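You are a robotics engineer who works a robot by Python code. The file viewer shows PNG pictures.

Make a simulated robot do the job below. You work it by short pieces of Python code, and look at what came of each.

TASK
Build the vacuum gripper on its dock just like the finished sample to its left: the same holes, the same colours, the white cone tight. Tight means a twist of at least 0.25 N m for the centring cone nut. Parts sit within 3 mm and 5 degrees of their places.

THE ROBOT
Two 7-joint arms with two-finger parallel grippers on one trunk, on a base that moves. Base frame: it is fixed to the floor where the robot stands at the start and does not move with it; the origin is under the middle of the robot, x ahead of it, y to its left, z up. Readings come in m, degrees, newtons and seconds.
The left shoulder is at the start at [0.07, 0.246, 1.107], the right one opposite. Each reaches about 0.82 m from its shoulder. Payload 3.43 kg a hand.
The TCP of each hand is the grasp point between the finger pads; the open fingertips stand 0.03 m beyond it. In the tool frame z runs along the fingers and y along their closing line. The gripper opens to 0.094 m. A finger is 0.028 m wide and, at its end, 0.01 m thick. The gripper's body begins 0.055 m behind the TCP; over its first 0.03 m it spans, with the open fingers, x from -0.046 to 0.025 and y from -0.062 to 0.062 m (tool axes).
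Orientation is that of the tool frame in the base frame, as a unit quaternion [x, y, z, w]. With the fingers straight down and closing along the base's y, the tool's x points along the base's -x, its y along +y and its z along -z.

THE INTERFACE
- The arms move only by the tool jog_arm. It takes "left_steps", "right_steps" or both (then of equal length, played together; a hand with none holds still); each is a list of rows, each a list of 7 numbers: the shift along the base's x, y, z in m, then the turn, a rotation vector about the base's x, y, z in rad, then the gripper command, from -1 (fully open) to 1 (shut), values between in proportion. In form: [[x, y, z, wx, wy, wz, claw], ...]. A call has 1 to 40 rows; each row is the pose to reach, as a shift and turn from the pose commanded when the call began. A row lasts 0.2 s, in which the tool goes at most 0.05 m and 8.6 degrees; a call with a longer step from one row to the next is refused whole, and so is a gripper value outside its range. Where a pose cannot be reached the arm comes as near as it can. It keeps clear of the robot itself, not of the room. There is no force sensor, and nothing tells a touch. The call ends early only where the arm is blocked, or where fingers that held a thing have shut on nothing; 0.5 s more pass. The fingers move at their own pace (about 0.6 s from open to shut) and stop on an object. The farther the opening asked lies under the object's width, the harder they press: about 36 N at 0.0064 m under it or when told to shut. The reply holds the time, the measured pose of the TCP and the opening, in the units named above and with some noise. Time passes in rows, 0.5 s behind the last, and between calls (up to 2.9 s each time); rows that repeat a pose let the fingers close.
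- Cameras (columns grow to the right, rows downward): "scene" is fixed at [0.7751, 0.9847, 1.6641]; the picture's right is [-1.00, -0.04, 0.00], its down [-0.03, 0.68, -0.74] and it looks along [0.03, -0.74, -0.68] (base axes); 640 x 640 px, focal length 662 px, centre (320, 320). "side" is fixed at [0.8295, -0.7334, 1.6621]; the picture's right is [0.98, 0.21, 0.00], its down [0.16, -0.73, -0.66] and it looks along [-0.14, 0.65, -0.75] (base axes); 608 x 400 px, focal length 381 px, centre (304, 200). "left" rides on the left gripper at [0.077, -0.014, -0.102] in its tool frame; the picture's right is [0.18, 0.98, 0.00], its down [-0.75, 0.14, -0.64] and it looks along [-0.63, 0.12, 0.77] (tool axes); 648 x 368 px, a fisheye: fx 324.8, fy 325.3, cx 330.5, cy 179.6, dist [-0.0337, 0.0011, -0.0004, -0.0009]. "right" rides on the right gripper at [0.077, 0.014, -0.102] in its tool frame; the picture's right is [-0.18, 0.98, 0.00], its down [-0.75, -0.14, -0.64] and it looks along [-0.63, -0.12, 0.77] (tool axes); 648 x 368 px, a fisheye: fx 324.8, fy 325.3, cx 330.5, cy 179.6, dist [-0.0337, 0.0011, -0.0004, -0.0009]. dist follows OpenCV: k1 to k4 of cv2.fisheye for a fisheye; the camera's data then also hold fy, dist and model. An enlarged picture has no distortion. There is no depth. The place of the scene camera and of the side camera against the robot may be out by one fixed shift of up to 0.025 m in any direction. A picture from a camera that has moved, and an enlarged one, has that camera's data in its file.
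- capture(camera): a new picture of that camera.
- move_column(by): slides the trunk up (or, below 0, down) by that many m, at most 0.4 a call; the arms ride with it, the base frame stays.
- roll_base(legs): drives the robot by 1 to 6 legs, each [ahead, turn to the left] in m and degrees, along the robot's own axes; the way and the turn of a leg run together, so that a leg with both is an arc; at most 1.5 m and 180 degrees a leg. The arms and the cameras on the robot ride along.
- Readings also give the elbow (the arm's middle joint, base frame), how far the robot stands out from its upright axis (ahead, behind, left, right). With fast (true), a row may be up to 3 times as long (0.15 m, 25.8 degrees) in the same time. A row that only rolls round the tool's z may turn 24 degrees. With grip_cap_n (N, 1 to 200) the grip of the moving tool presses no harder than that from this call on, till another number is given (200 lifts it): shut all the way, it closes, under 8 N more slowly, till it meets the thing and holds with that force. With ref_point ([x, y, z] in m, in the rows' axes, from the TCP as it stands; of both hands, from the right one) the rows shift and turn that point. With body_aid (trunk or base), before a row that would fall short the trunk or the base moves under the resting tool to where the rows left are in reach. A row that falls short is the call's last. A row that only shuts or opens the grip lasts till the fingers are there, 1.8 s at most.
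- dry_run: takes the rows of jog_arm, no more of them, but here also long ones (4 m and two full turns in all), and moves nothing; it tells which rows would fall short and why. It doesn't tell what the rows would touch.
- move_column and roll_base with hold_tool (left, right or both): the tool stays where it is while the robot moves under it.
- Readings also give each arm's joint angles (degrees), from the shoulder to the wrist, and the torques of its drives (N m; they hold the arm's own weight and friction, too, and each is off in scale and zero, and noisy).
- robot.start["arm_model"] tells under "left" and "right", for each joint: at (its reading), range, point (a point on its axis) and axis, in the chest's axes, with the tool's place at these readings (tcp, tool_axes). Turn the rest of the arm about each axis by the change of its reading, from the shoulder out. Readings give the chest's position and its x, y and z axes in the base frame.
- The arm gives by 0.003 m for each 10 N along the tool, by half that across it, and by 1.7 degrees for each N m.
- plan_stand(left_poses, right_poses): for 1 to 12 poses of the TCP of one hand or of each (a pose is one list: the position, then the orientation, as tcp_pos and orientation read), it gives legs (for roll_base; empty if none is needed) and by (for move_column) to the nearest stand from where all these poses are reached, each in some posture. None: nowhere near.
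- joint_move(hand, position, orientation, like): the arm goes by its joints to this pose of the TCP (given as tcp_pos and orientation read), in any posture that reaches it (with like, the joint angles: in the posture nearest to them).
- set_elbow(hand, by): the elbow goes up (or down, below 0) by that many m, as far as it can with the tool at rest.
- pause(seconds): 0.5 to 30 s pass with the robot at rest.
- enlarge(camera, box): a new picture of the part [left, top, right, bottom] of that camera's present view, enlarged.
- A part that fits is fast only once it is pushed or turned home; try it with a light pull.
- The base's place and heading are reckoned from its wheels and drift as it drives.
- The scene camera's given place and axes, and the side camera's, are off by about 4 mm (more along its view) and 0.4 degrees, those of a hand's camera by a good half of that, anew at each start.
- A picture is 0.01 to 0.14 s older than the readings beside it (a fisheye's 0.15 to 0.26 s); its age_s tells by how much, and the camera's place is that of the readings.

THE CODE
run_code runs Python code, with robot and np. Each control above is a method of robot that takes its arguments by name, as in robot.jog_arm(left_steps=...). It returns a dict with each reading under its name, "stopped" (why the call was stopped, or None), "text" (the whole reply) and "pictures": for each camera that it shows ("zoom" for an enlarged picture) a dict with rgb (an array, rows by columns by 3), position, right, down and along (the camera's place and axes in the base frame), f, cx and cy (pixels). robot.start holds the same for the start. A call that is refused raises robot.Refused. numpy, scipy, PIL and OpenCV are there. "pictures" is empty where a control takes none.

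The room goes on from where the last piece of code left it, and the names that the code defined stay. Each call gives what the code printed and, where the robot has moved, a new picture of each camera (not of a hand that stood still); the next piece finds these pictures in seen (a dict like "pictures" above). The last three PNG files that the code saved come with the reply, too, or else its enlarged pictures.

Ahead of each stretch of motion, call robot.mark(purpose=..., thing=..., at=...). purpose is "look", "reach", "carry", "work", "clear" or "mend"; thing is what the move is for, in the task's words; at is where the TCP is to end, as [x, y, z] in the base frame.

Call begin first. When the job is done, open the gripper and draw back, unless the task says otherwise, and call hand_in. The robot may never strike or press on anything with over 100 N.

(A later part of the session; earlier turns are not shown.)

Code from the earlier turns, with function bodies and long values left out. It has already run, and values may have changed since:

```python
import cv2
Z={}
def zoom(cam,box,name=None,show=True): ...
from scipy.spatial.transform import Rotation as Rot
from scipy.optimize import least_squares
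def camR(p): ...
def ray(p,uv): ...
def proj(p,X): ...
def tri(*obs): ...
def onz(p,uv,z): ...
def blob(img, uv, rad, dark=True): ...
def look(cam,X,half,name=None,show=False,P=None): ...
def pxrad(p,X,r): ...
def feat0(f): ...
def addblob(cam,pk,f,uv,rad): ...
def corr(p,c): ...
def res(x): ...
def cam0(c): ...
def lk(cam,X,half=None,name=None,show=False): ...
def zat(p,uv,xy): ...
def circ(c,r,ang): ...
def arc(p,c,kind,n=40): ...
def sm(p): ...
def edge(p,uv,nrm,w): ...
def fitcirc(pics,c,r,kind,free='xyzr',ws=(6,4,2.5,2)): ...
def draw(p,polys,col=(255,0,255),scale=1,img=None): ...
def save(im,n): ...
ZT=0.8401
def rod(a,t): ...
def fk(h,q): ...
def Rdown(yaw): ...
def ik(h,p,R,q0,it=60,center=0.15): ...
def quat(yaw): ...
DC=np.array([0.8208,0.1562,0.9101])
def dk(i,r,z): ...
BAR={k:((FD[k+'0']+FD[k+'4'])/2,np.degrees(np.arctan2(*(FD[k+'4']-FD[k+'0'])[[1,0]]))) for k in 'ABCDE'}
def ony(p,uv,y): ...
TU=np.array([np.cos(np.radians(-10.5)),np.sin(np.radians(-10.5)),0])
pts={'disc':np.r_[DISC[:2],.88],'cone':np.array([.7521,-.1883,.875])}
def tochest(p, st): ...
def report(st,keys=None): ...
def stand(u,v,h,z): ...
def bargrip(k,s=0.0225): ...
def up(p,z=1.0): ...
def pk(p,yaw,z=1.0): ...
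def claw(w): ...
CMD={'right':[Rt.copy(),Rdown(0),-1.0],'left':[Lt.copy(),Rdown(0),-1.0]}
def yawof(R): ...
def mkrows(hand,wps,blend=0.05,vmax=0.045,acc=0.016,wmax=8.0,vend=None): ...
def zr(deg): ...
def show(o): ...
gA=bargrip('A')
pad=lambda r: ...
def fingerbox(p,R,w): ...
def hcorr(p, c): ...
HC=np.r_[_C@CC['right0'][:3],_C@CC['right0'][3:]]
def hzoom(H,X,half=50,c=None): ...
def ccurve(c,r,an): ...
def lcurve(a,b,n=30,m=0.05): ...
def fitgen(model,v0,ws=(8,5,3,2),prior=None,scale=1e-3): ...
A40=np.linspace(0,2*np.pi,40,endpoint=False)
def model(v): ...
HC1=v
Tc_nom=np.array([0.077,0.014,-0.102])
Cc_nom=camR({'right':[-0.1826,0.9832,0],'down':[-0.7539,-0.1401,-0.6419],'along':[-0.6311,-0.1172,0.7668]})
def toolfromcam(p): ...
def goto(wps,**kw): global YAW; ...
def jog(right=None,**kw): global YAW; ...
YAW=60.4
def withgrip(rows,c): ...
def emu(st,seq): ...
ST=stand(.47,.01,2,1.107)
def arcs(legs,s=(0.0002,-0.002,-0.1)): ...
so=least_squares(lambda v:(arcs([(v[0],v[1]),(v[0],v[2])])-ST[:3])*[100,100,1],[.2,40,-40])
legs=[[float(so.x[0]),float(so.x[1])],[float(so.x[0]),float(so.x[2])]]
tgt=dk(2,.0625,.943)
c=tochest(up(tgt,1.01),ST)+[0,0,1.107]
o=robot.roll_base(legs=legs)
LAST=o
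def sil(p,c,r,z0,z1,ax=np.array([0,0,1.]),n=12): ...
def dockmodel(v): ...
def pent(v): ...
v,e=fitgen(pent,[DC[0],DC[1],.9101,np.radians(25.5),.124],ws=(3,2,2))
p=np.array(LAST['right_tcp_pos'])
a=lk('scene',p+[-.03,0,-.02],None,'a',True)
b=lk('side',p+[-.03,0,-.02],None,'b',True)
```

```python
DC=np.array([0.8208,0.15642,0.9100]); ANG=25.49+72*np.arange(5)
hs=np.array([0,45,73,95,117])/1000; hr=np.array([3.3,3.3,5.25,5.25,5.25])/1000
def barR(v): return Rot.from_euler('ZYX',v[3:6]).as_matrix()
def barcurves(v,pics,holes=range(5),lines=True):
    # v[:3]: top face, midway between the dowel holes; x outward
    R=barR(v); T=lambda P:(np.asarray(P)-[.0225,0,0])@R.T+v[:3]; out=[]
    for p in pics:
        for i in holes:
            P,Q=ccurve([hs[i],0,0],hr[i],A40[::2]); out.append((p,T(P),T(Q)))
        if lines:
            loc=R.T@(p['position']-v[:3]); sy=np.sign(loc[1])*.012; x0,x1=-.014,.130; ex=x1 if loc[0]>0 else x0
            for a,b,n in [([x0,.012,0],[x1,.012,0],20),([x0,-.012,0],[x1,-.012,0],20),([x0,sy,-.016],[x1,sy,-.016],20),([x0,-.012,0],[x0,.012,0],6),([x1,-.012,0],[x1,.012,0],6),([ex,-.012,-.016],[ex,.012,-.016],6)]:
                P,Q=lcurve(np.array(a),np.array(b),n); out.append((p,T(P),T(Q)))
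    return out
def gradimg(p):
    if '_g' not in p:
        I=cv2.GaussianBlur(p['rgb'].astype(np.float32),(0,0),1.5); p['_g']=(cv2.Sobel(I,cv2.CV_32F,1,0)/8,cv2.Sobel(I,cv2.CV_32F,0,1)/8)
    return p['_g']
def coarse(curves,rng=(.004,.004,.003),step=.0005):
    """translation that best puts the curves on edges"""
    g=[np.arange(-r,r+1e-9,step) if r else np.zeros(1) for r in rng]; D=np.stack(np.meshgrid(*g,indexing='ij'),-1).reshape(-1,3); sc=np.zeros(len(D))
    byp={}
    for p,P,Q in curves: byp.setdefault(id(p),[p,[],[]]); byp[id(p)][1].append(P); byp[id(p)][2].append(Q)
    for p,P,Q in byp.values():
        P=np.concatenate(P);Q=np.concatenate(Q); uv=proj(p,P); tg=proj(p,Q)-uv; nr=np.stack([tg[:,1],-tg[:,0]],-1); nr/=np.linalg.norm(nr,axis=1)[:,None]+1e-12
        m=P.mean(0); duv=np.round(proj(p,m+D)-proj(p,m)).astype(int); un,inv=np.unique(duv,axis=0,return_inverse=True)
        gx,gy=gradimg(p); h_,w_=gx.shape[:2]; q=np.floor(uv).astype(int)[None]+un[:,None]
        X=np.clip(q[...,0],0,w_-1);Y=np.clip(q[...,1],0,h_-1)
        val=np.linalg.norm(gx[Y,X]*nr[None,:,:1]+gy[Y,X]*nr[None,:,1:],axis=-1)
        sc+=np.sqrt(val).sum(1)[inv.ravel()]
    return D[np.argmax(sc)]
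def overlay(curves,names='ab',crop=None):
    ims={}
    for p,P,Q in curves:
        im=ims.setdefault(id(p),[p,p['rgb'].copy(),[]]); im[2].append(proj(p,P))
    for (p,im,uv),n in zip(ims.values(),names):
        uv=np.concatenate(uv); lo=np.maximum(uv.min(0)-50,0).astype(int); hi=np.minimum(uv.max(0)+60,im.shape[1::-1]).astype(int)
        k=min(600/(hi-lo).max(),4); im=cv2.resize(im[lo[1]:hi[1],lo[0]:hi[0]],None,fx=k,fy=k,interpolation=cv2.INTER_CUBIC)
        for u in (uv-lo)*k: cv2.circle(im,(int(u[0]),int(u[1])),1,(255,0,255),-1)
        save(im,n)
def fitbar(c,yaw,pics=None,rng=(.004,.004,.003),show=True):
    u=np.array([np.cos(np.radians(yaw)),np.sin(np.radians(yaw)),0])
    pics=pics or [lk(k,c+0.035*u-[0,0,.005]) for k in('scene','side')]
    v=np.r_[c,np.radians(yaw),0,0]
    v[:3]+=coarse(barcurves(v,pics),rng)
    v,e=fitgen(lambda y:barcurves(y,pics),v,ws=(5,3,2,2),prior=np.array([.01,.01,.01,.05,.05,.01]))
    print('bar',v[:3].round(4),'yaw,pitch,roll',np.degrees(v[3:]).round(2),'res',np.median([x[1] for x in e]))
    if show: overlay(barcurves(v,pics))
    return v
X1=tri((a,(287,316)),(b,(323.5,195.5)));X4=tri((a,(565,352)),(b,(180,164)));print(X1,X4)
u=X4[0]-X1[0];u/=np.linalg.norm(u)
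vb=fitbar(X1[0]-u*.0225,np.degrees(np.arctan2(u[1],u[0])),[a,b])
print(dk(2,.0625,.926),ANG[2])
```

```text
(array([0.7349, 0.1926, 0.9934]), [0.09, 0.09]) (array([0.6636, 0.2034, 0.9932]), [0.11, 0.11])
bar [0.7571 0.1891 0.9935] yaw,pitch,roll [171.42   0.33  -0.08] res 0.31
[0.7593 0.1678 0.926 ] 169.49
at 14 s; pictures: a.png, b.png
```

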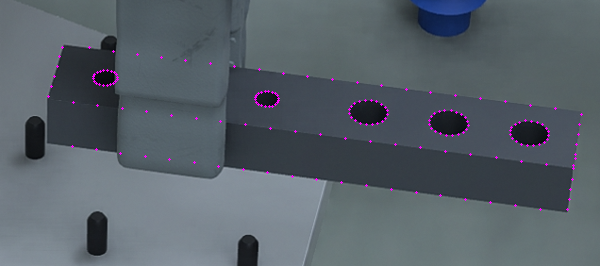

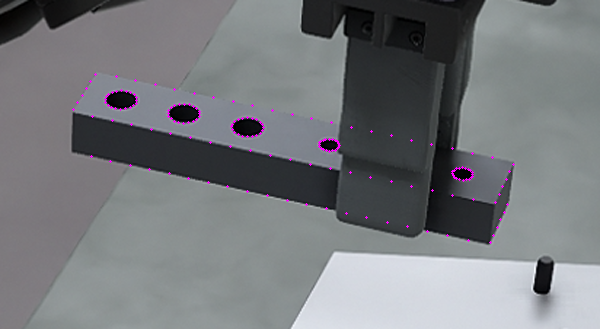

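```python
CMD['right']=[np.array([0.757,0.1906,1.010]),Rdown(-8.9),1.0]; YAW=-8.9
def relmove(dp,rv=np.zeros(3),c=None,**kw):
    return mkrows('right',[(CMD['right'][0]+dp,np.asarray(rv),CMD['right'][2] if c is None else c)],**kw)
def barerr(v,slot,z):
    Rt_=Rot.from_euler('z',ANG[slot],degrees=True).as_matrix(); dR=Rot.from_matrix(Rt_@barR(v).T)
    arm=np.array([0,0,.017])
    return dk(slot,.0625,z)-v[:3]+dR.apply(arm)-arm,dR.as_rotvec()
dp,rv=barerr(vb,2,0.9415)
o=jog(mkrows('right',[(CMD['right'][0]+dp+[0,0,.02],rv,1),(CMD['right'][0]+dp,rv,1)],acc=0.01,blend=.02))
vb=fitbar(dk(2,.0625,.9415),ANG[2]); print(barerr(vb,2,.9415)[0]*1000)
```

```text
t 15.6 tcp [0.7585, 0.1689, 0.9589] err mm [-0.9 -0.4  0.9] rot [ 0.14 -0.24  0.05] w 0.023 
   q [132.2, 21.9, 59.2, 118.6, -37.4, -75.1, 113.7] tau [11.16, 2.3, 8.72, -2.92, -0.02, 0.07, -0.02]
bar [0.7588 0.1681 0.9421] yaw,pitch,roll [169.5    0.2   -0.08] res 0.355
[ 0.6296 -0.3056 -0.5824]
at 16 s; pictures: scene, right, side, a.png, b.png
```

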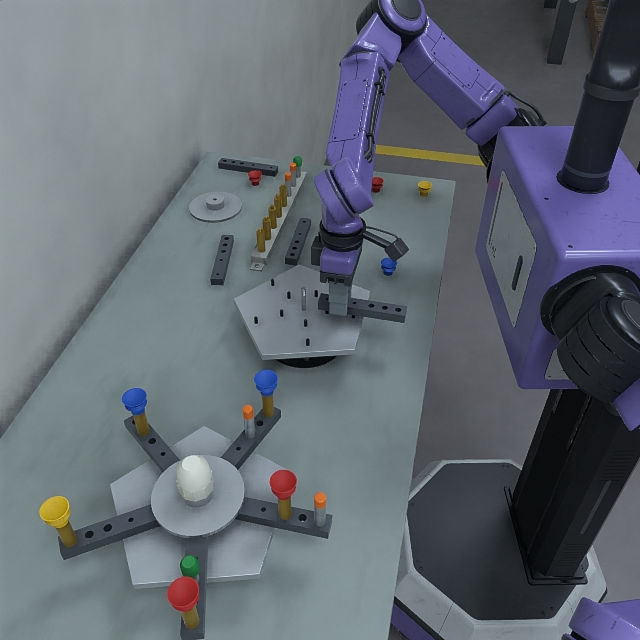

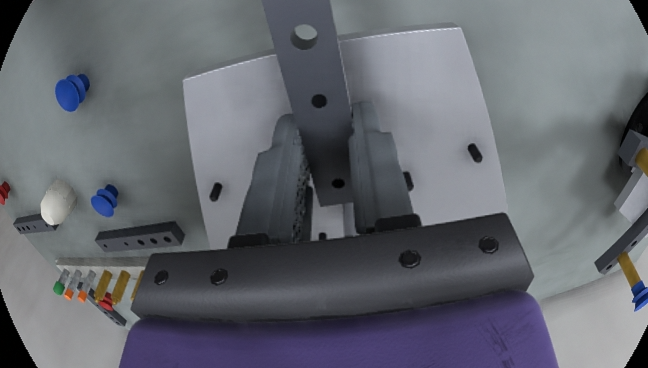

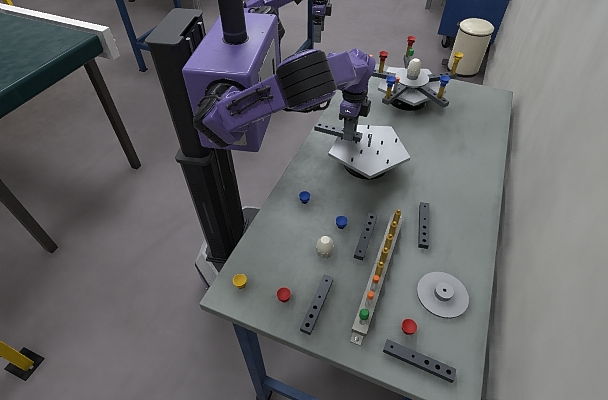

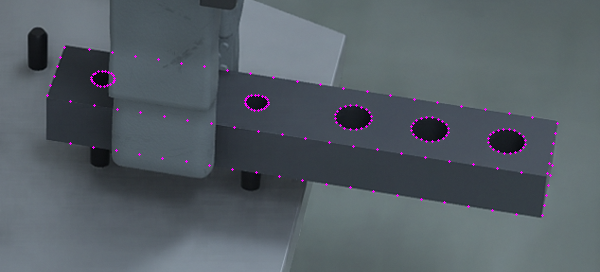

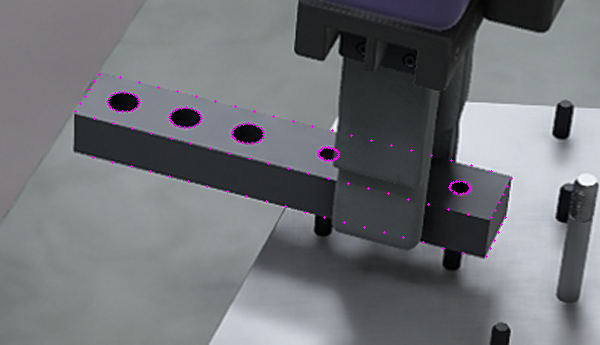

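```python
dp,rv=barerr(vb,2,0.927)
robot.mark(purpose='carry',thing='first arm bar',at=(CMD['right'][0]+dp).tolist())
def descend(dp,rv,first=0.002,speed=0.005):
    p=CMD['right'][0];c=CMD['right'][2]
    return mkrows('right',[(p+[dp[0],dp[1],-first],rv,c),(p+dp,rv,c)],acc=0.003,vmax=speed,blend=.0005)
o=jog(descend(dp,rv))
vb=fitbar(dk(2,.0625,.929),ANG[2],rng=(.002,.002,.006)); print(barerr(vb,2,.926)[0]*1000)
```

```text
t 17.0 tcp [0.7594, 0.1693, 0.9425] err mm [-0.6  0.3 -0.4] rot [-0.01  0.02  0.07] w 0.023 
   q [130.7, 21.1, 57.9, 118.5, -39.4, -73.0, 113.3] tau [11.19, 1.68, 8.7, -2.94, -0.07, 0.07, -0.01]
bar [0.7597 0.1677 0.9266] yaw,pitch,roll [169.49  -0.2    0.11] res 0.31
[-0.3883  0.06   -0.6227]
at 17 s; pictures: scene, right, side, a.png, b.png
```

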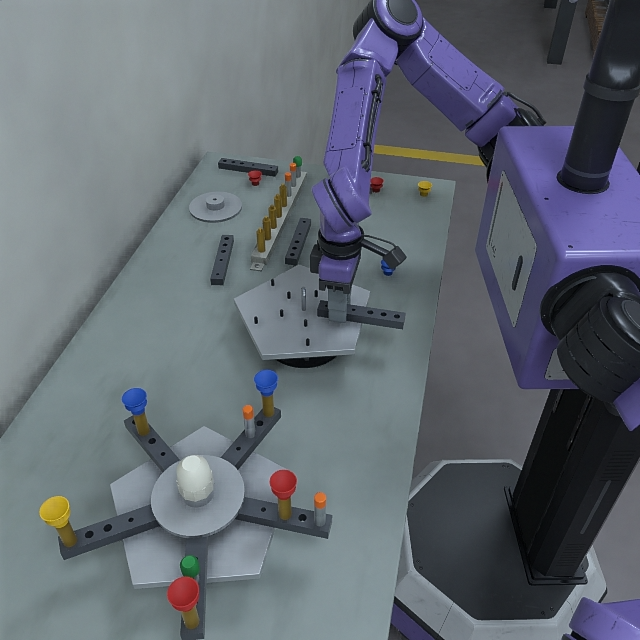

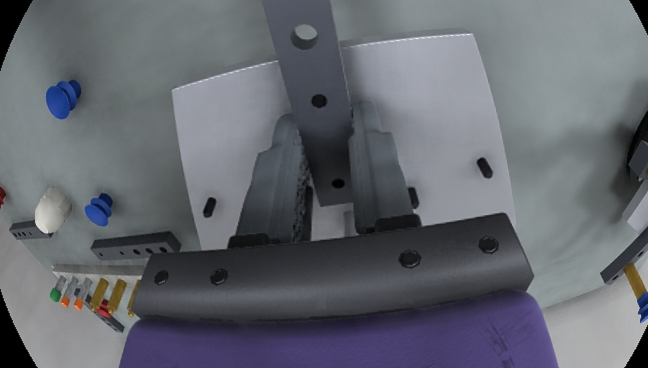

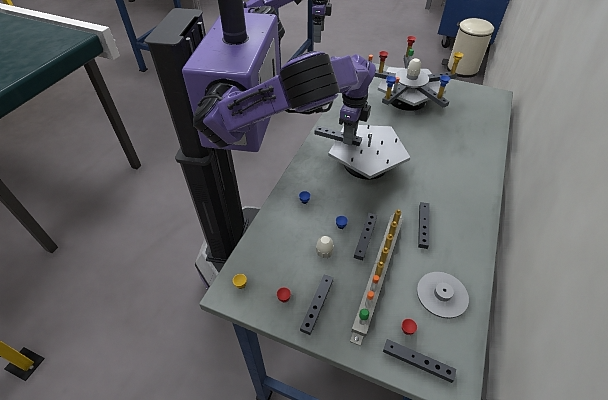

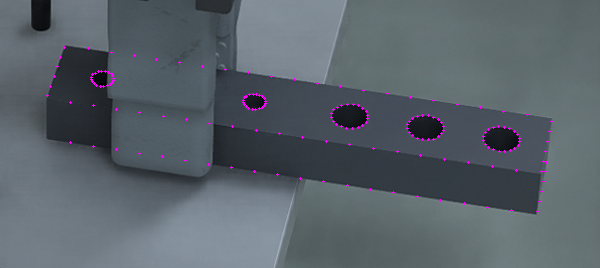

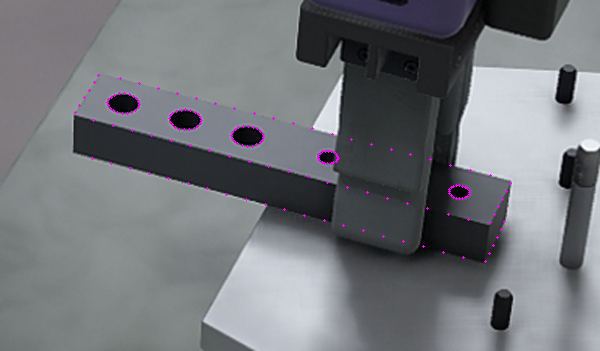

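```python
def force(o,ref):
    q=o['right_joint angles']; x,T,Ps,As=fk('right',q); J=np.cross(As,x-Ps)
    dt=np.array(o['right_joint torques'])-ref['right_joint torques']; w=1/np.array([.35,.3,.2,.15,.06,.05,.05])
    return -np.linalg.lstsq(J*w[:,None],dt*w,rcond=None)[0]  # force of the world on the tool, chest axes
def zrows(zs,c=None):
    c=CMD['right'][2] if c is None else c
    return np.array([[0,0,z/1000,0,0,0,c] for z in zs])
ref=LAST
robot.mark(purpose='work',thing='first arm bar',at=(CMD['right'][0]-[0,0,.0006]).tolist())
o=jog(zrows([-2,-4,-6])); print(force(o,ref))
vb=fitbar(dk(2,.0625,.926),ANG[2],rng=(.001,.001,.001),show=False)
o=jog(zrows([3,5.5,6.9])); print(force(o,ref))
vb=fitbar(dk(2,.0625,.9265),ANG[2],rng=(.001,.001,.002),show=False)
```

```text
t 17.9 tcp [0.7591, 0.1693, 0.9421] err mm [-0.9  0.3  5.2] rot [ 0.05 -0.56  0.07] w 0.023 
   q [130.9, 20.9, 57.7, 118.6, -39.9, -72.6, 113.5] tau [8.02, -0.59, 5.05, -0.9, 0.33, 0.61, 0.03]
[ 0.7536 -2.8154 14.1968]
bar [0.7596 0.1678 0.926 ] yaw,pitch,roll [169.44   0.27   0.01] res 0.345
t 19.0 tcp [0.7599, 0.17, 0.9439] err mm [-0.1  1.   0.1] rot [0.12 0.13 0.07] w 0.023 
   q [131.1, 21.0, 57.8, 118.4, -38.9, -73.0, 113.0] tau [11.95, 2.1, 9.19, -3.04, 0.07, 0.0, 0.04]
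[ 0.8365  0.6127 -2.7205]
bar [0.7597 0.168  0.9273] yaw,pitch,roll [169.48  -0.28   0.13] res 0.29
at 19 s; pictures: scene, side, 109_zoom.png, 111_zoom.png, 112_zoom.png
```

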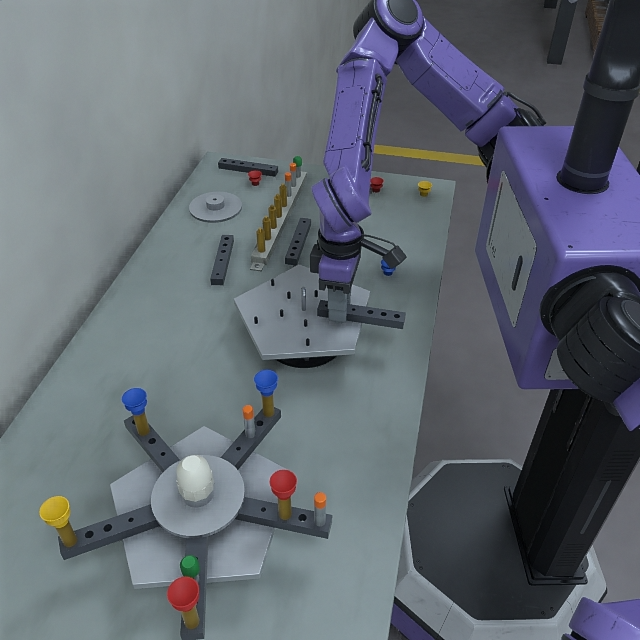

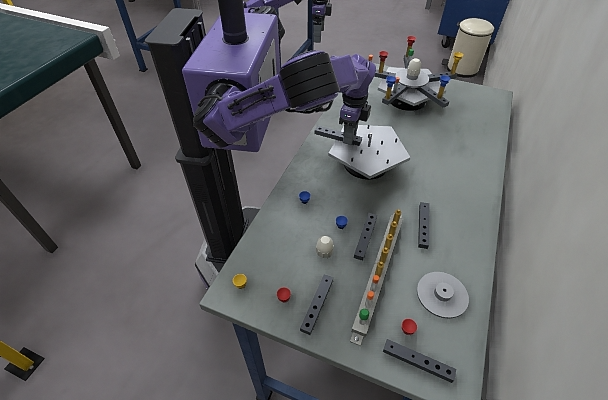

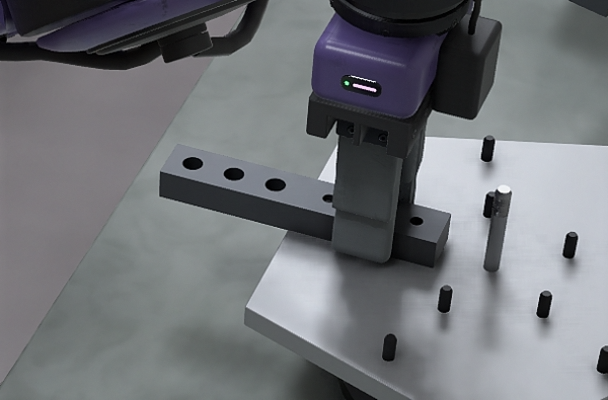

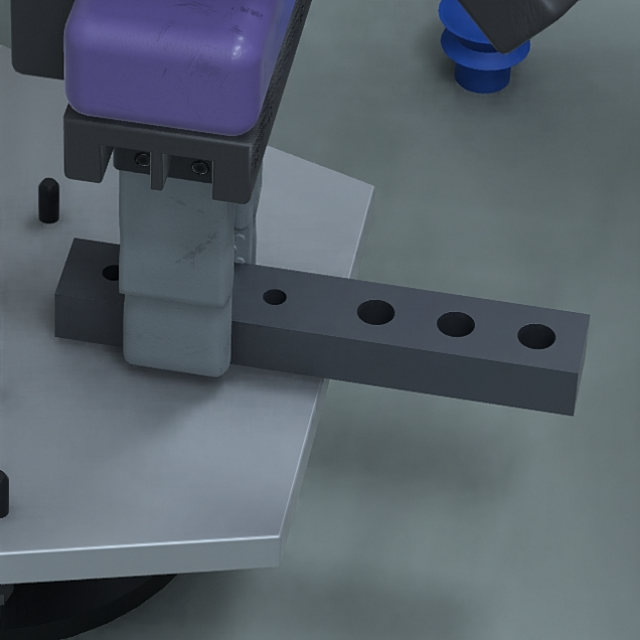

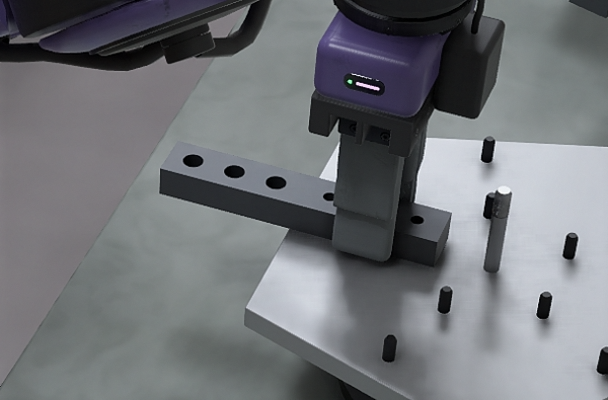

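```python
def blank():
    save(np.zeros((8,8,3),np.uint8),'z')
o=jog(zrows([4,10,14,10,5,0,-4,-8,-11,-12.5])); print(force(o,ref))
vb=fitbar(dk(2,.0625,.926),ANG[2],rng=(.001,.001,.002),show=False)
o=jog(zrows([5,10,12.5])); print(force(o,ref))
vb=fitbar(dk(2,.0625,.9265),ANG[2],rng=(.001,.001,.002))
```

```text
t 21.4 tcp [0.7589, 0.1708, 0.9431] err mm [-1.1  1.8 11.8] rot [ 0.18 -0.45  0.18] w 0.023 
   q [130.0, 21.2, 58.2, 118.4, -40.4, -73.2, 113.8] tau [3.18, -1.57, -0.43, 0.16, 0.03, 0.35, 0.06]
[-2.0332 -1.5543 30.6452]
bar [0.7596 0.168  0.9259] yaw,pitch,roll [169.47   0.27   0.07] res 0.37
t 22.6 tcp [0.7593, 0.1684, 0.9434] err mm [-0.7 -0.6 -0.4] rot [ 0.1  -0.1   0.07] w 0.023 
   q [130.4, 21.2, 58.3, 118.4, -39.4, -73.6, 113.6] tau [12.09, 1.97, 9.57, -3.07, -0.03, 0.15, 0.04]
[ 0.431  -0.3745 -2.5574]
bar [0.7597 0.1679 0.9271] yaw,pitch,roll [169.43  -0.24   0.11] res 0.375
at 23 s; pictures: scene, side, a.png, b.png
```

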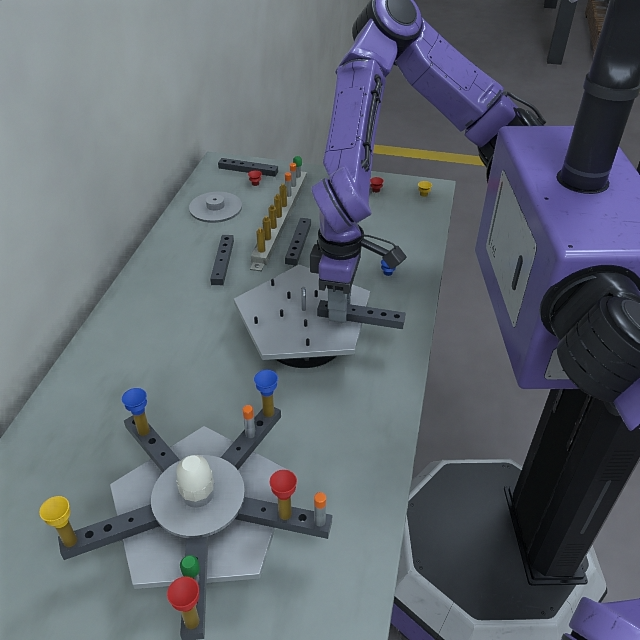

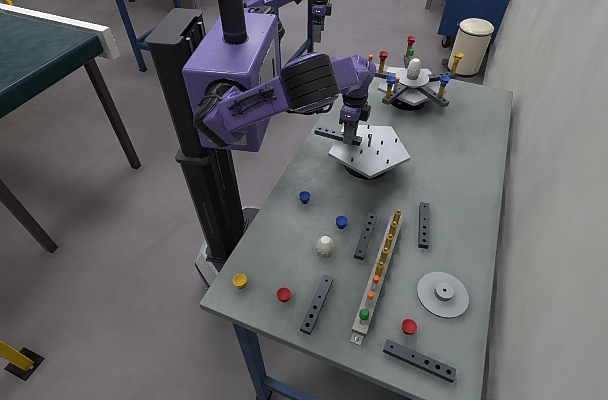

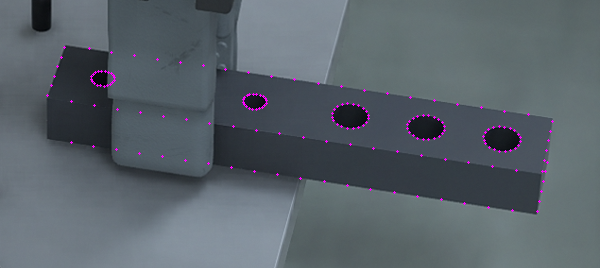

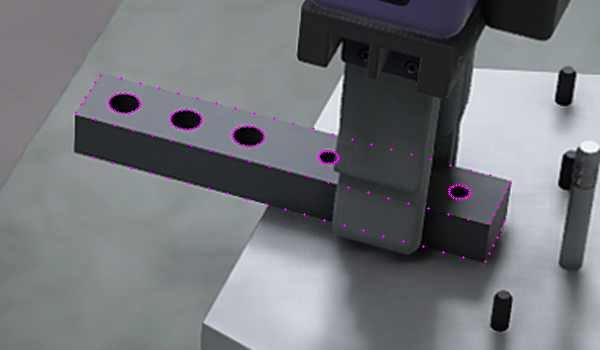

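```python
MAP=dict(W0=np.array([0.7597,0.1679,0]),off=np.array([.0003,.0011,-.0002]),rot=-0.27)
def w2c(p): return Rot.from_euler('z',MAP['rot'],degrees=True).apply(np.asarray(p,float)-MAP['W0'])+MAP['W0']+MAP['off']
def goto(wps,**kw):
    """wps: (pos in command frame, yaw or None, claw or None); a given yaw also levels the tool"""
    out=[];c=CMD['right'][2];rv=np.zeros(3)
    for p,yy,cc in wps:
        c=c if cc is None else cc
        if yy is not None:
            rv=Rot.from_matrix(Rdown(yy)@CMD['right'][1].T).as_rotvec(); a=np.linalg.norm(rv)
            if abs(np.degrees(rv[2])-(yy-YAW))>180: rv=rv/a*(a-2*np.pi)
        out.append((p,rv,c))
    return mkrows('right',out,**kw)
def here(dz=0,z=None):
    p=CMD['right'][0].copy(); p[2]=p[2]+dz if z is None else z; return p
def toolcam(p):
    q=dict(p); pos,R,_=CMD['right']; q['position']=pos+R@Tc_nom; q['right'],q['down'],q['along']=Cc_nom@R.T; return hcorr(q,HC)
HC=(HC+2*HC1)/3; HC[3:]=HC1[3:]
def handbar(c,yaw,holes=(0,1,2)):
    z_=toolcam(zoom('right',[230,0,430,200])); sm(z_)
    v=np.r_[c,np.radians(yaw),0,0]; v[:3]+=coarse(barcurves(v,[z_],holes),(.006,.006,0),.0003)
    v,e=fitgen(lambda y:barcurves(y,[z_],holes),v,ws=(5,3,2,2),prior=np.array([.01,.01,.01,.05,.001,.001]))
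    print('hand: bar minus expected',((v[:3]-c)*1000).round(2),np.degrees(v[3:]).round(2)-[yaw,0,0],'res',np.median([x[1] for x in e if x[0]])); overlay(barcurves(v,[z_],holes),'c')
    return v
def release_rows(dz,w): return np.array([[0,0,dz,0,0,0,CMD['right'][2]],[0,0,dz,0,0,0,claw(w)]])
o=jog(release_rows(-.0013,.046),quiet=True)
g=w2c(bargrip('B')); yb=BAR['B'][1]+180+MAP['rot']
robot.mark(purpose='reach',thing='second arm bar',at=g.tolist())
o=jog(goto([(here(z=1.01),None,None),(up(g,0.98),yb,claw(.05)),(up(g,0.90),yb,None)],blend=.04))
vh=handbar(up(g,.8561),yb-180)
vb=fitbar(dk(2,.0625,.926),ANG[2],rng=(.001,.001,.002))
```

```text
t 27.2 tcp [0.7681, -0.3005, 0.9012] err mm [1.  1.1 1.2] rot [ 0.16 -0.02  0.01] w 0.0494 
   q [145.4, 115.6, 45.3, 115.8, -56.1, -133.9, -18.9] tau [4.03, -9.37, 10.92, 1.83, -0.08, 0.04, 0.03]
hand: bar minus expected [ 0.71  0.49 -1.82] [ 0.4223 -0.      0.01  ] res 0.28
bar [0.7596 0.1679 0.926 ] yaw,pitch,roll [169.76   0.29   0.04] res 0.315
at 27 s; pictures: scene, right, side, c.png, a.png, b.png
```

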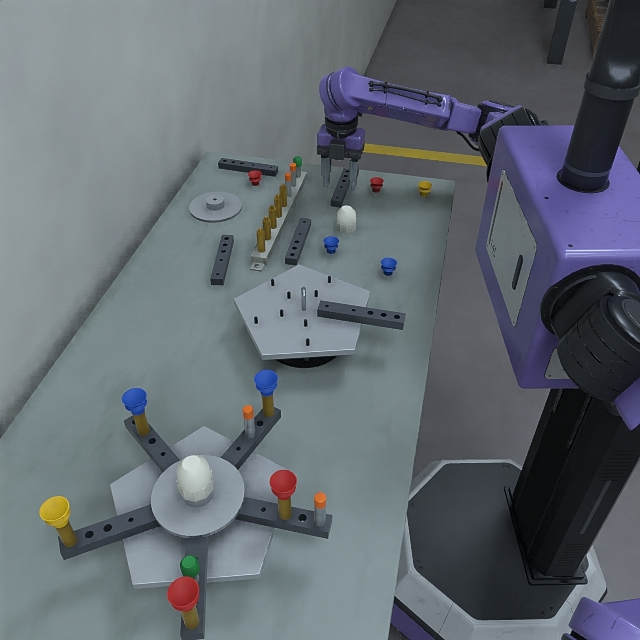

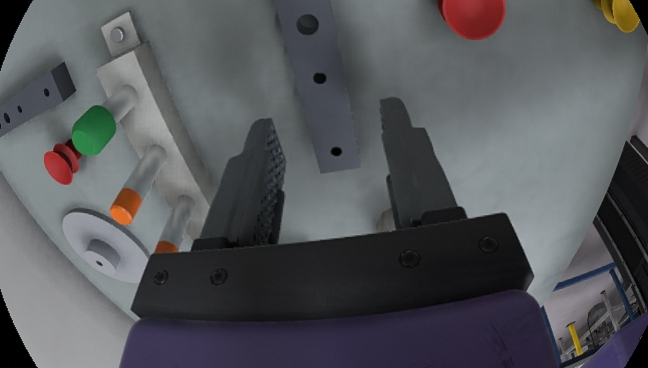

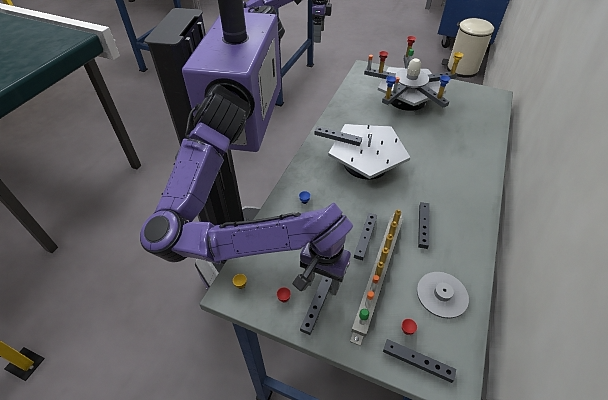

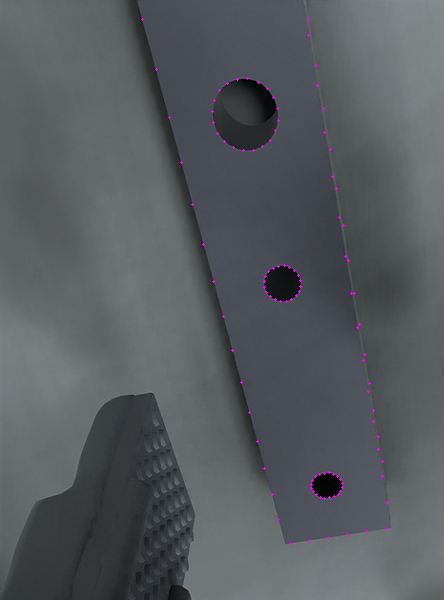

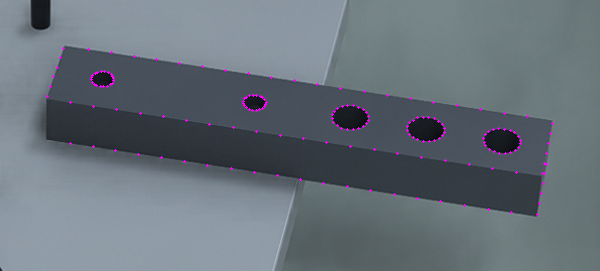

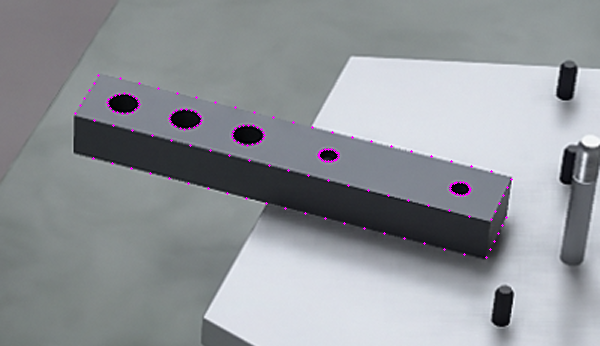

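```python
MAP['rot']=-0.15
def carrybar(name,slot,tooly,zc=0.99,via=()):
    t=w2c(dk(slot,.0625,.9585))
    robot.mark(purpose='carry',thing=name,at=up(t,.943).tolist())
    y=tooly+MAP['rot']
    o=jog(goto([(here(z=zc-0.02),None,None)]+list(via)+[(up(t,zc),y,None),(t,y,None)],blend=.035,vend=.004))
    v=fitbar(dk(slot,.0625,.9415),ANG[slot]); print(barerr(v,slot,.9415)[0]*1000)
    return v
o=jog(withgrip(goto([(g+[.0007,.0003,-.001],yb+.3,claw(.036))],acc=.01),1))
assert 0.02<o['right_width']<0.026
vb=carrybar('second arm bar',3,ANG[3]-180)
```

```text
t 28.9 tcp [0.7683, -0.3005, 0.8722] err mm [0.5 0.8 0.4] rot [0.18 0.15 0.19] w 0.0233 
   q [146.7, 117.9, 40.7, 115.2, -62.6, -129.7, -23.2] tau [4.42, -10.29, 11.01, 1.98, 0.06, -0.02, 0.0]
t 32.4 tcp [0.7895, 0.104, 0.9588] err mm [-1.6  1.5  0.5] rot [0.34 0.33 0.1 ] w 0.0233 
   q [126.5, 37.3, 60.6, 120.5, -42.3, -85.1, 38.9] tau [11.35, -0.72, 9.93, -2.28, -0.05, 0.03, 0.02]
bar [0.7914 0.1017 0.9421] yaw,pitch,roll [241.49   0.1   -0.14] res 0.185
[-0.4787 -0.1597 -0.606 ]
at 32 s; pictures: scene, right, side, a.png, b.png
```

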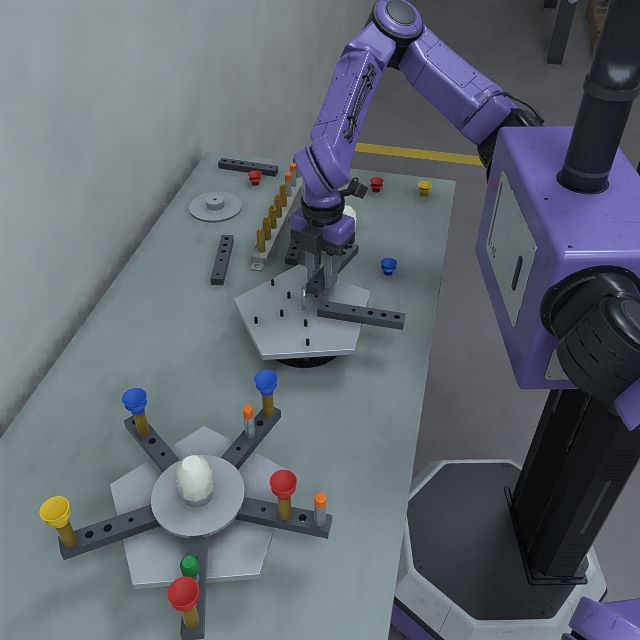

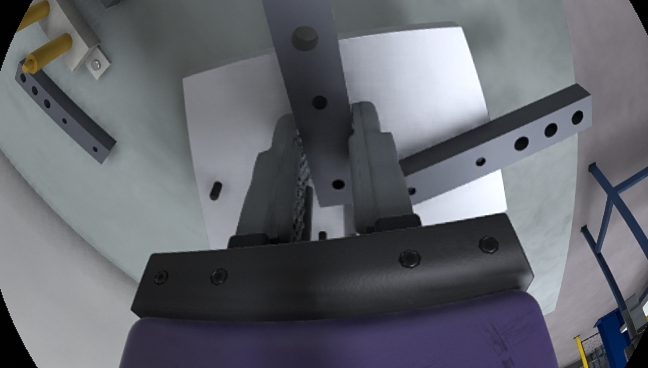

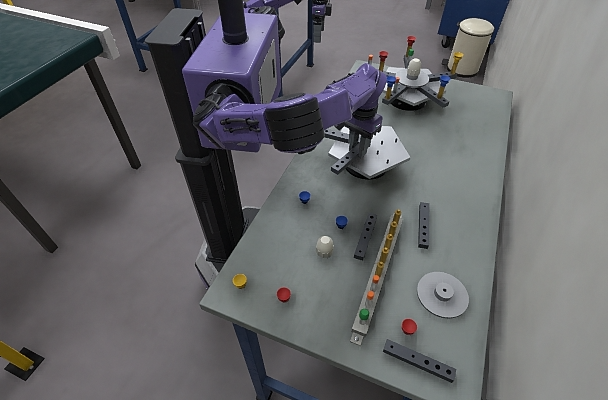

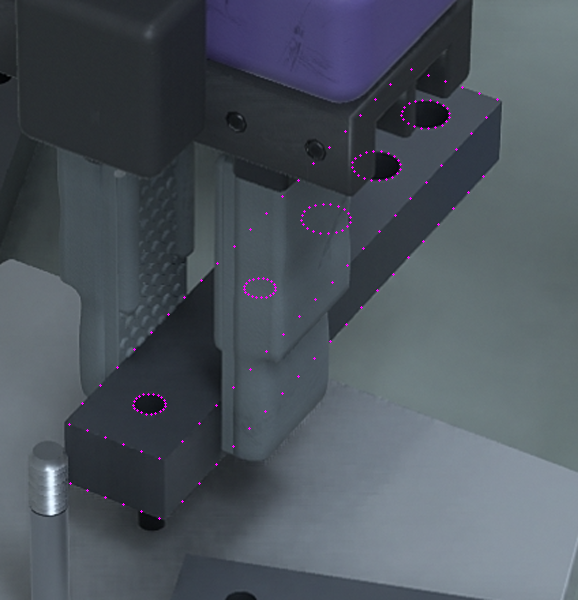

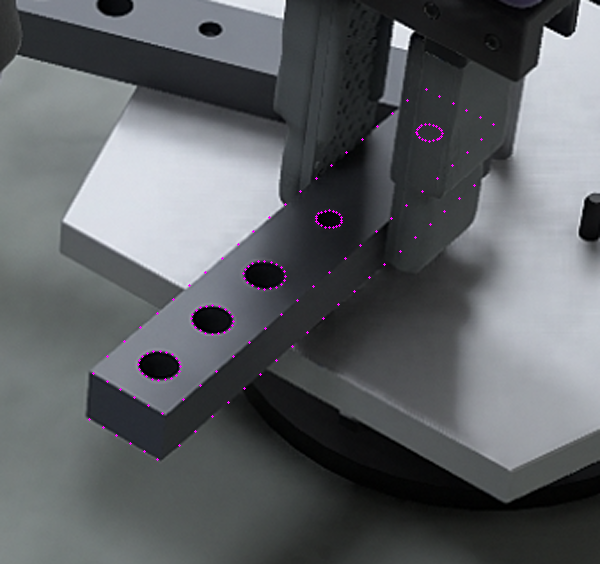

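```python
def seatbar(v,slot):
    dp,rv=barerr(v,slot,0.925); assert np.linalg.norm(dp[:2])<.003
    ref=LAST; o=jog(descend(dp,rv,speed=.006)); ez=o['right_tcp_pos'][2]-CMD['right'][0][2]; print('F',force(o,ref))
    assert ez<0.0035 and not o['stopped']
    robot.mark(purpose='clear',thing='arm bar',at=here(z=1.0).tolist())
    jog(np.array([[0,0,0,0,0,0,claw(.044)]]),quiet=True)
def fetchbar(k,name,tooly,z0=1.01,z1=.99):
    g=w2c(bargrip(k))-[0,0,.0005]; y=tooly+MAP['rot']
    robot.mark(purpose='reach',thing=name,at=g.tolist())
    o=jog(withgrip(goto([(here(z=z0),None,None),(up(g,z1),y,None),(g,y,claw(.04))],blend=.04,vend=.004),1))
    assert 0.02<o['right_width']<0.026 and not o['stopped']
seatbar(vb,3)
fetchbar('C','third arm bar',BAR['C'][1])
fitbar(dk(3,.0625,.926),ANG[3],rng=(.001,.001,.002),show=False)
vb=carrybar('third arm bar',1,ANG[1],zc=1.02)
```

```text
t 33.7 tcp [0.7904, 0.1038, 0.9433] err mm [-0.2  1.4  2.1] rot [0.03 0.27 0.16] w 0.0233 
   q [125.2, 36.8, 59.3, 121.0, -45.2, -83.0, 39.0] tau [10.5, -0.13, 8.4, -1.67, 0.03, -0.27, -0.02]
F [0.9948 2.1209 2.6859]
t 37.8 tcp [0.8427, -0.1601, 0.8722] err mm [-0.9 -0.9 -0.1] rot [-0.    0.    0.02] w 0.0234 
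   q [120.4, 78.5, 49.6, 114.4, -61.0, -93.4, -15.9] tau [9.04, -5.06, 11.63, -0.51, 0.01, 0.03, 0.0]
bar [0.791  0.1011 0.926 ] yaw,pitch,roll [241.43   0.27   0.16] res 0.2
t 41.3 tcp [0.8133, 0.2179, 0.9586] err mm [ 0.2 -1.4  0.3] rot [-0.27  0.39 -0.28] w 0.0234 
   q [118.1, 15.4, 68.4, 100.5, -38.9, -87.4, 8.2] tau [13.33, 1.77, 10.82, -2.72, -0.04, 0.13, -0.02]
bar [0.8138 0.2182 0.9428] yaw,pitch,roll [97.32  0.24  0.16] res 0.36
[-1.2349  0.0916 -1.3138]
at 41 s; pictures: scene, right, side, a.png, b.png
```

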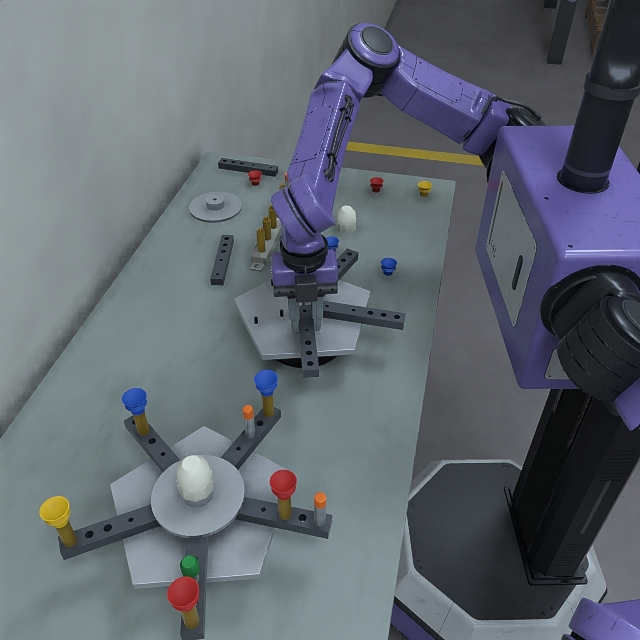

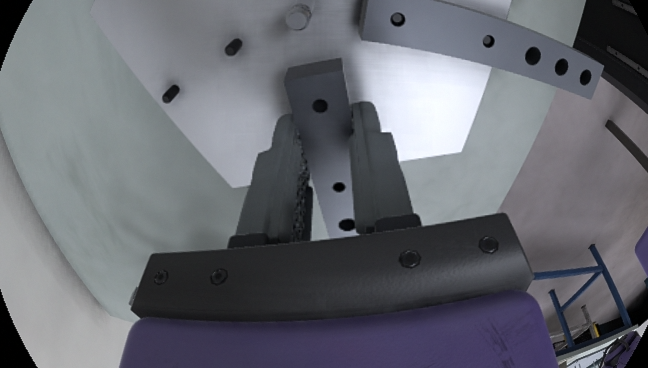

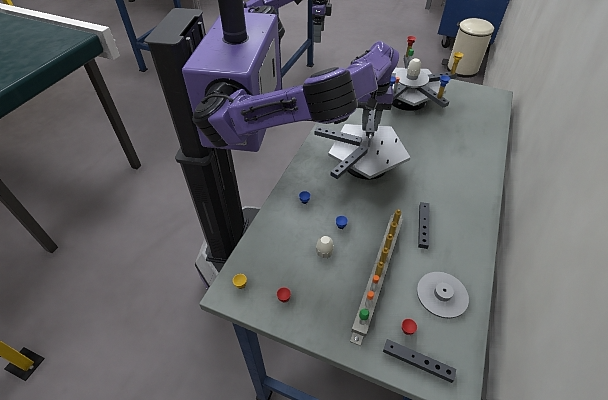

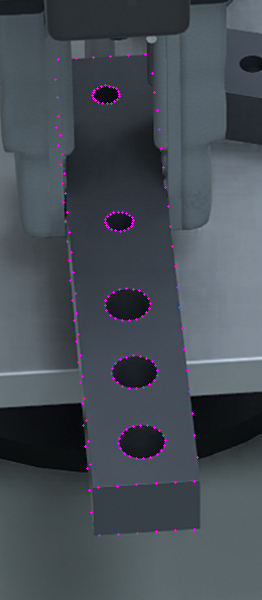

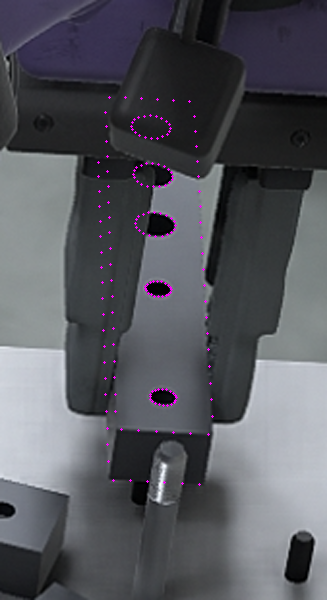

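```python
print('table back edge u',onz(cam0('side'),(512,93),ZT)@TU,onz(cam0('side'),(483,390),ZT)@TU)
seatbar(vb,1)
fetchbar('D','fourth arm bar',BAR['D'][1]+180,z0=1.02)
fitbar(dk(1,.0625,.926),ANG[1],rng=(.001,.001,.002),show=False)
vb=carrybar('fourth arm bar',4,ANG[4]-180,zc=.995)
```

```text
table back edge u 1.1743030820659865 1.1789645125595247
t 42.6 tcp [0.8113, 0.2186, 0.9433] err mm [-0.6 -0.8  2.8] rot [-0.1   0.14  0.03] w 0.0234 
   q [116.2, 15.5, 68.1, 101.5, -42.2, -85.6, 8.3] tau [13.16, 1.11, 10.18, -2.17, 0.05, 0.31, 0.05]
F [ 0.3942 -0.9082  2.3398]
t 46.8 tcp [0.9953, -0.0191, 0.8716] err mm [-1.3  0.8 -0.7] rot [-0.16  0.16  0.04] w 0.0232 
   q [102.0, 36.7, 63.6, 75.6, -49.4, -88.7, -25.4] tau [16.47, -0.5, 10.81, -1.66, -0.09, -0.01, 0.03]
bar [0.8126 0.2186 0.926 ] yaw,pitch,roll [97.83  0.27 -0.06] res 0.255
t 49.5 tcp [0.8631, 0.1122, 0.9589] err mm [-0.9  0.3  0.6] rot [ 0.09  0.21 -0.01] w 0.0232 
   q [110.7, 35.1, 73.4, 104.1, -44.4, -98.5, -34.2] tau [13.84, 0.38, 11.78, -1.48, -0.09, 0.04, 0.0]
bar [0.8634 0.1111 0.9433] yaw,pitch,roll [313.68   0.32   0.02] res 0.275
[ 0.3494  0.0943 -1.8076]
at 49 s; pictures: scene, right, side, a.png, b.png
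```

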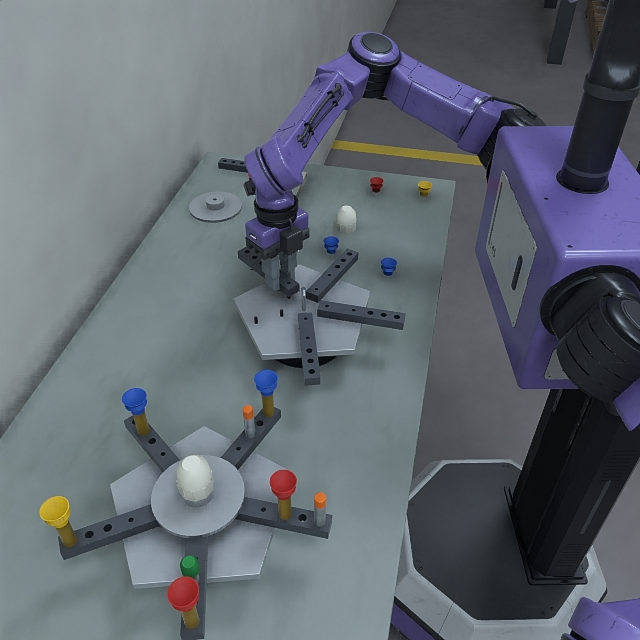

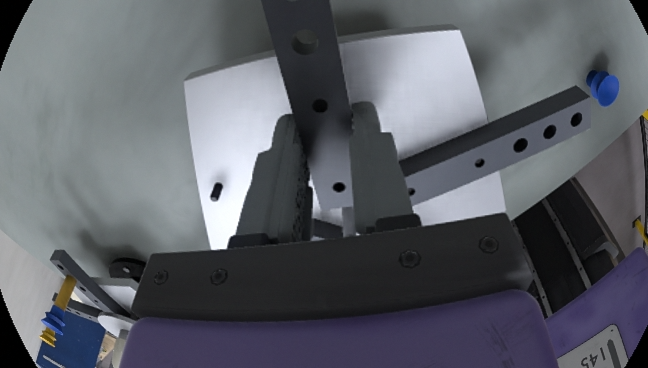

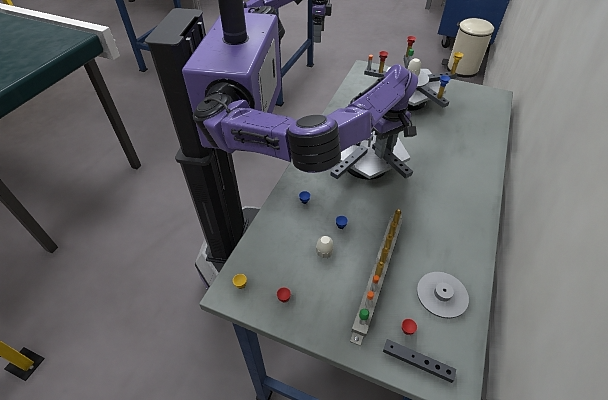

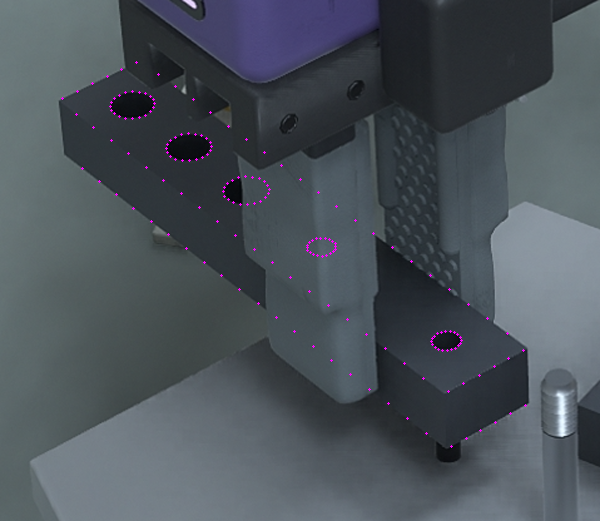

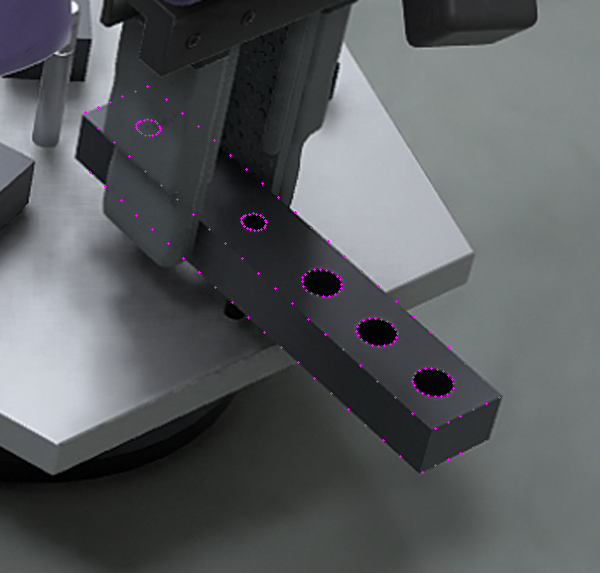

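```python
def fetchbar(k,name,tooly,z0=1.01,z1=.99):
    g=w2c(bargrip(k)); y=tooly+MAP['rot']
    rows=withgrip(goto([(here(z=z0),None,None),(up(g,z1),y,claw(.037)),(g,y,None)],blend=.04,vend=.004),1)
    t=robot.dry_run(right_steps=rows.tolist())['text']; assert 'every' in t,t
    robot.mark(purpose='reach',thing=name,at=g.tolist())
    o=jog(rows)
    assert 0.02<o['right_width']<0.026 and not o['stopped']
seatbar(vb,4)
fetchbar('E','fifth arm bar',BAR['E'][1],z0=1.0,z1=.98)
fitbar(dk(4,.0625,.926),ANG[4],rng=(.001,.001,.002),show=False)
vb=carrybar('fifth arm bar',0,ANG[0],zc=1.005)
```

```text
t 50.7 tcp [0.8642, 0.1122, 0.9427] err mm [-0.1  0.2  2.7] rot [0.34 0.41 0.07] w 0.0232 
   q [109.1, 34.8, 72.5, 104.1, -46.9, -96.4, -34.8] tau [13.32, -1.21, 11.45, -1.42, -0.06, 0.54, 0.02]
F [-1.4149 -3.2667  2.9199]
t 57.3 tcp [0.954, -0.409, 0.8741] err mm [ 0.3 -0.4  1.3] rot [-0.01 -0.11  0.24] w 0.0232 
   q [105.0, 59.7, 48.9, 45.2, -37.2, -90.8, 23.0] tau [13.18, -3.4, 6.96, -2.42, -0.02, 0.05, -0.05]
bar [0.8641 0.1112 0.926 ] yaw,pitch,roll [313.57   0.27   0.03] res 0.24
t 61.8 tcp [0.8764, 0.1838, 0.9587] err mm [-1.2 -0.3  0.4] rot [ 0.2   0.16 -0.05] w 0.0232 
   q [119.4, 17.3, 62.1, 92.2, -36.0, -86.3, 66.9] tau [14.53, 1.53, 10.43, -2.77, -0.06, 0.12, -0.02]
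bar [0.8765 0.1817 0.9413] yaw,pitch,roll [25.52  0.15  0.07] res 0.17
[0.6969 1.6583 0.1997]
at 62 s; pictures: scene, right, side, a.png, b.png
```

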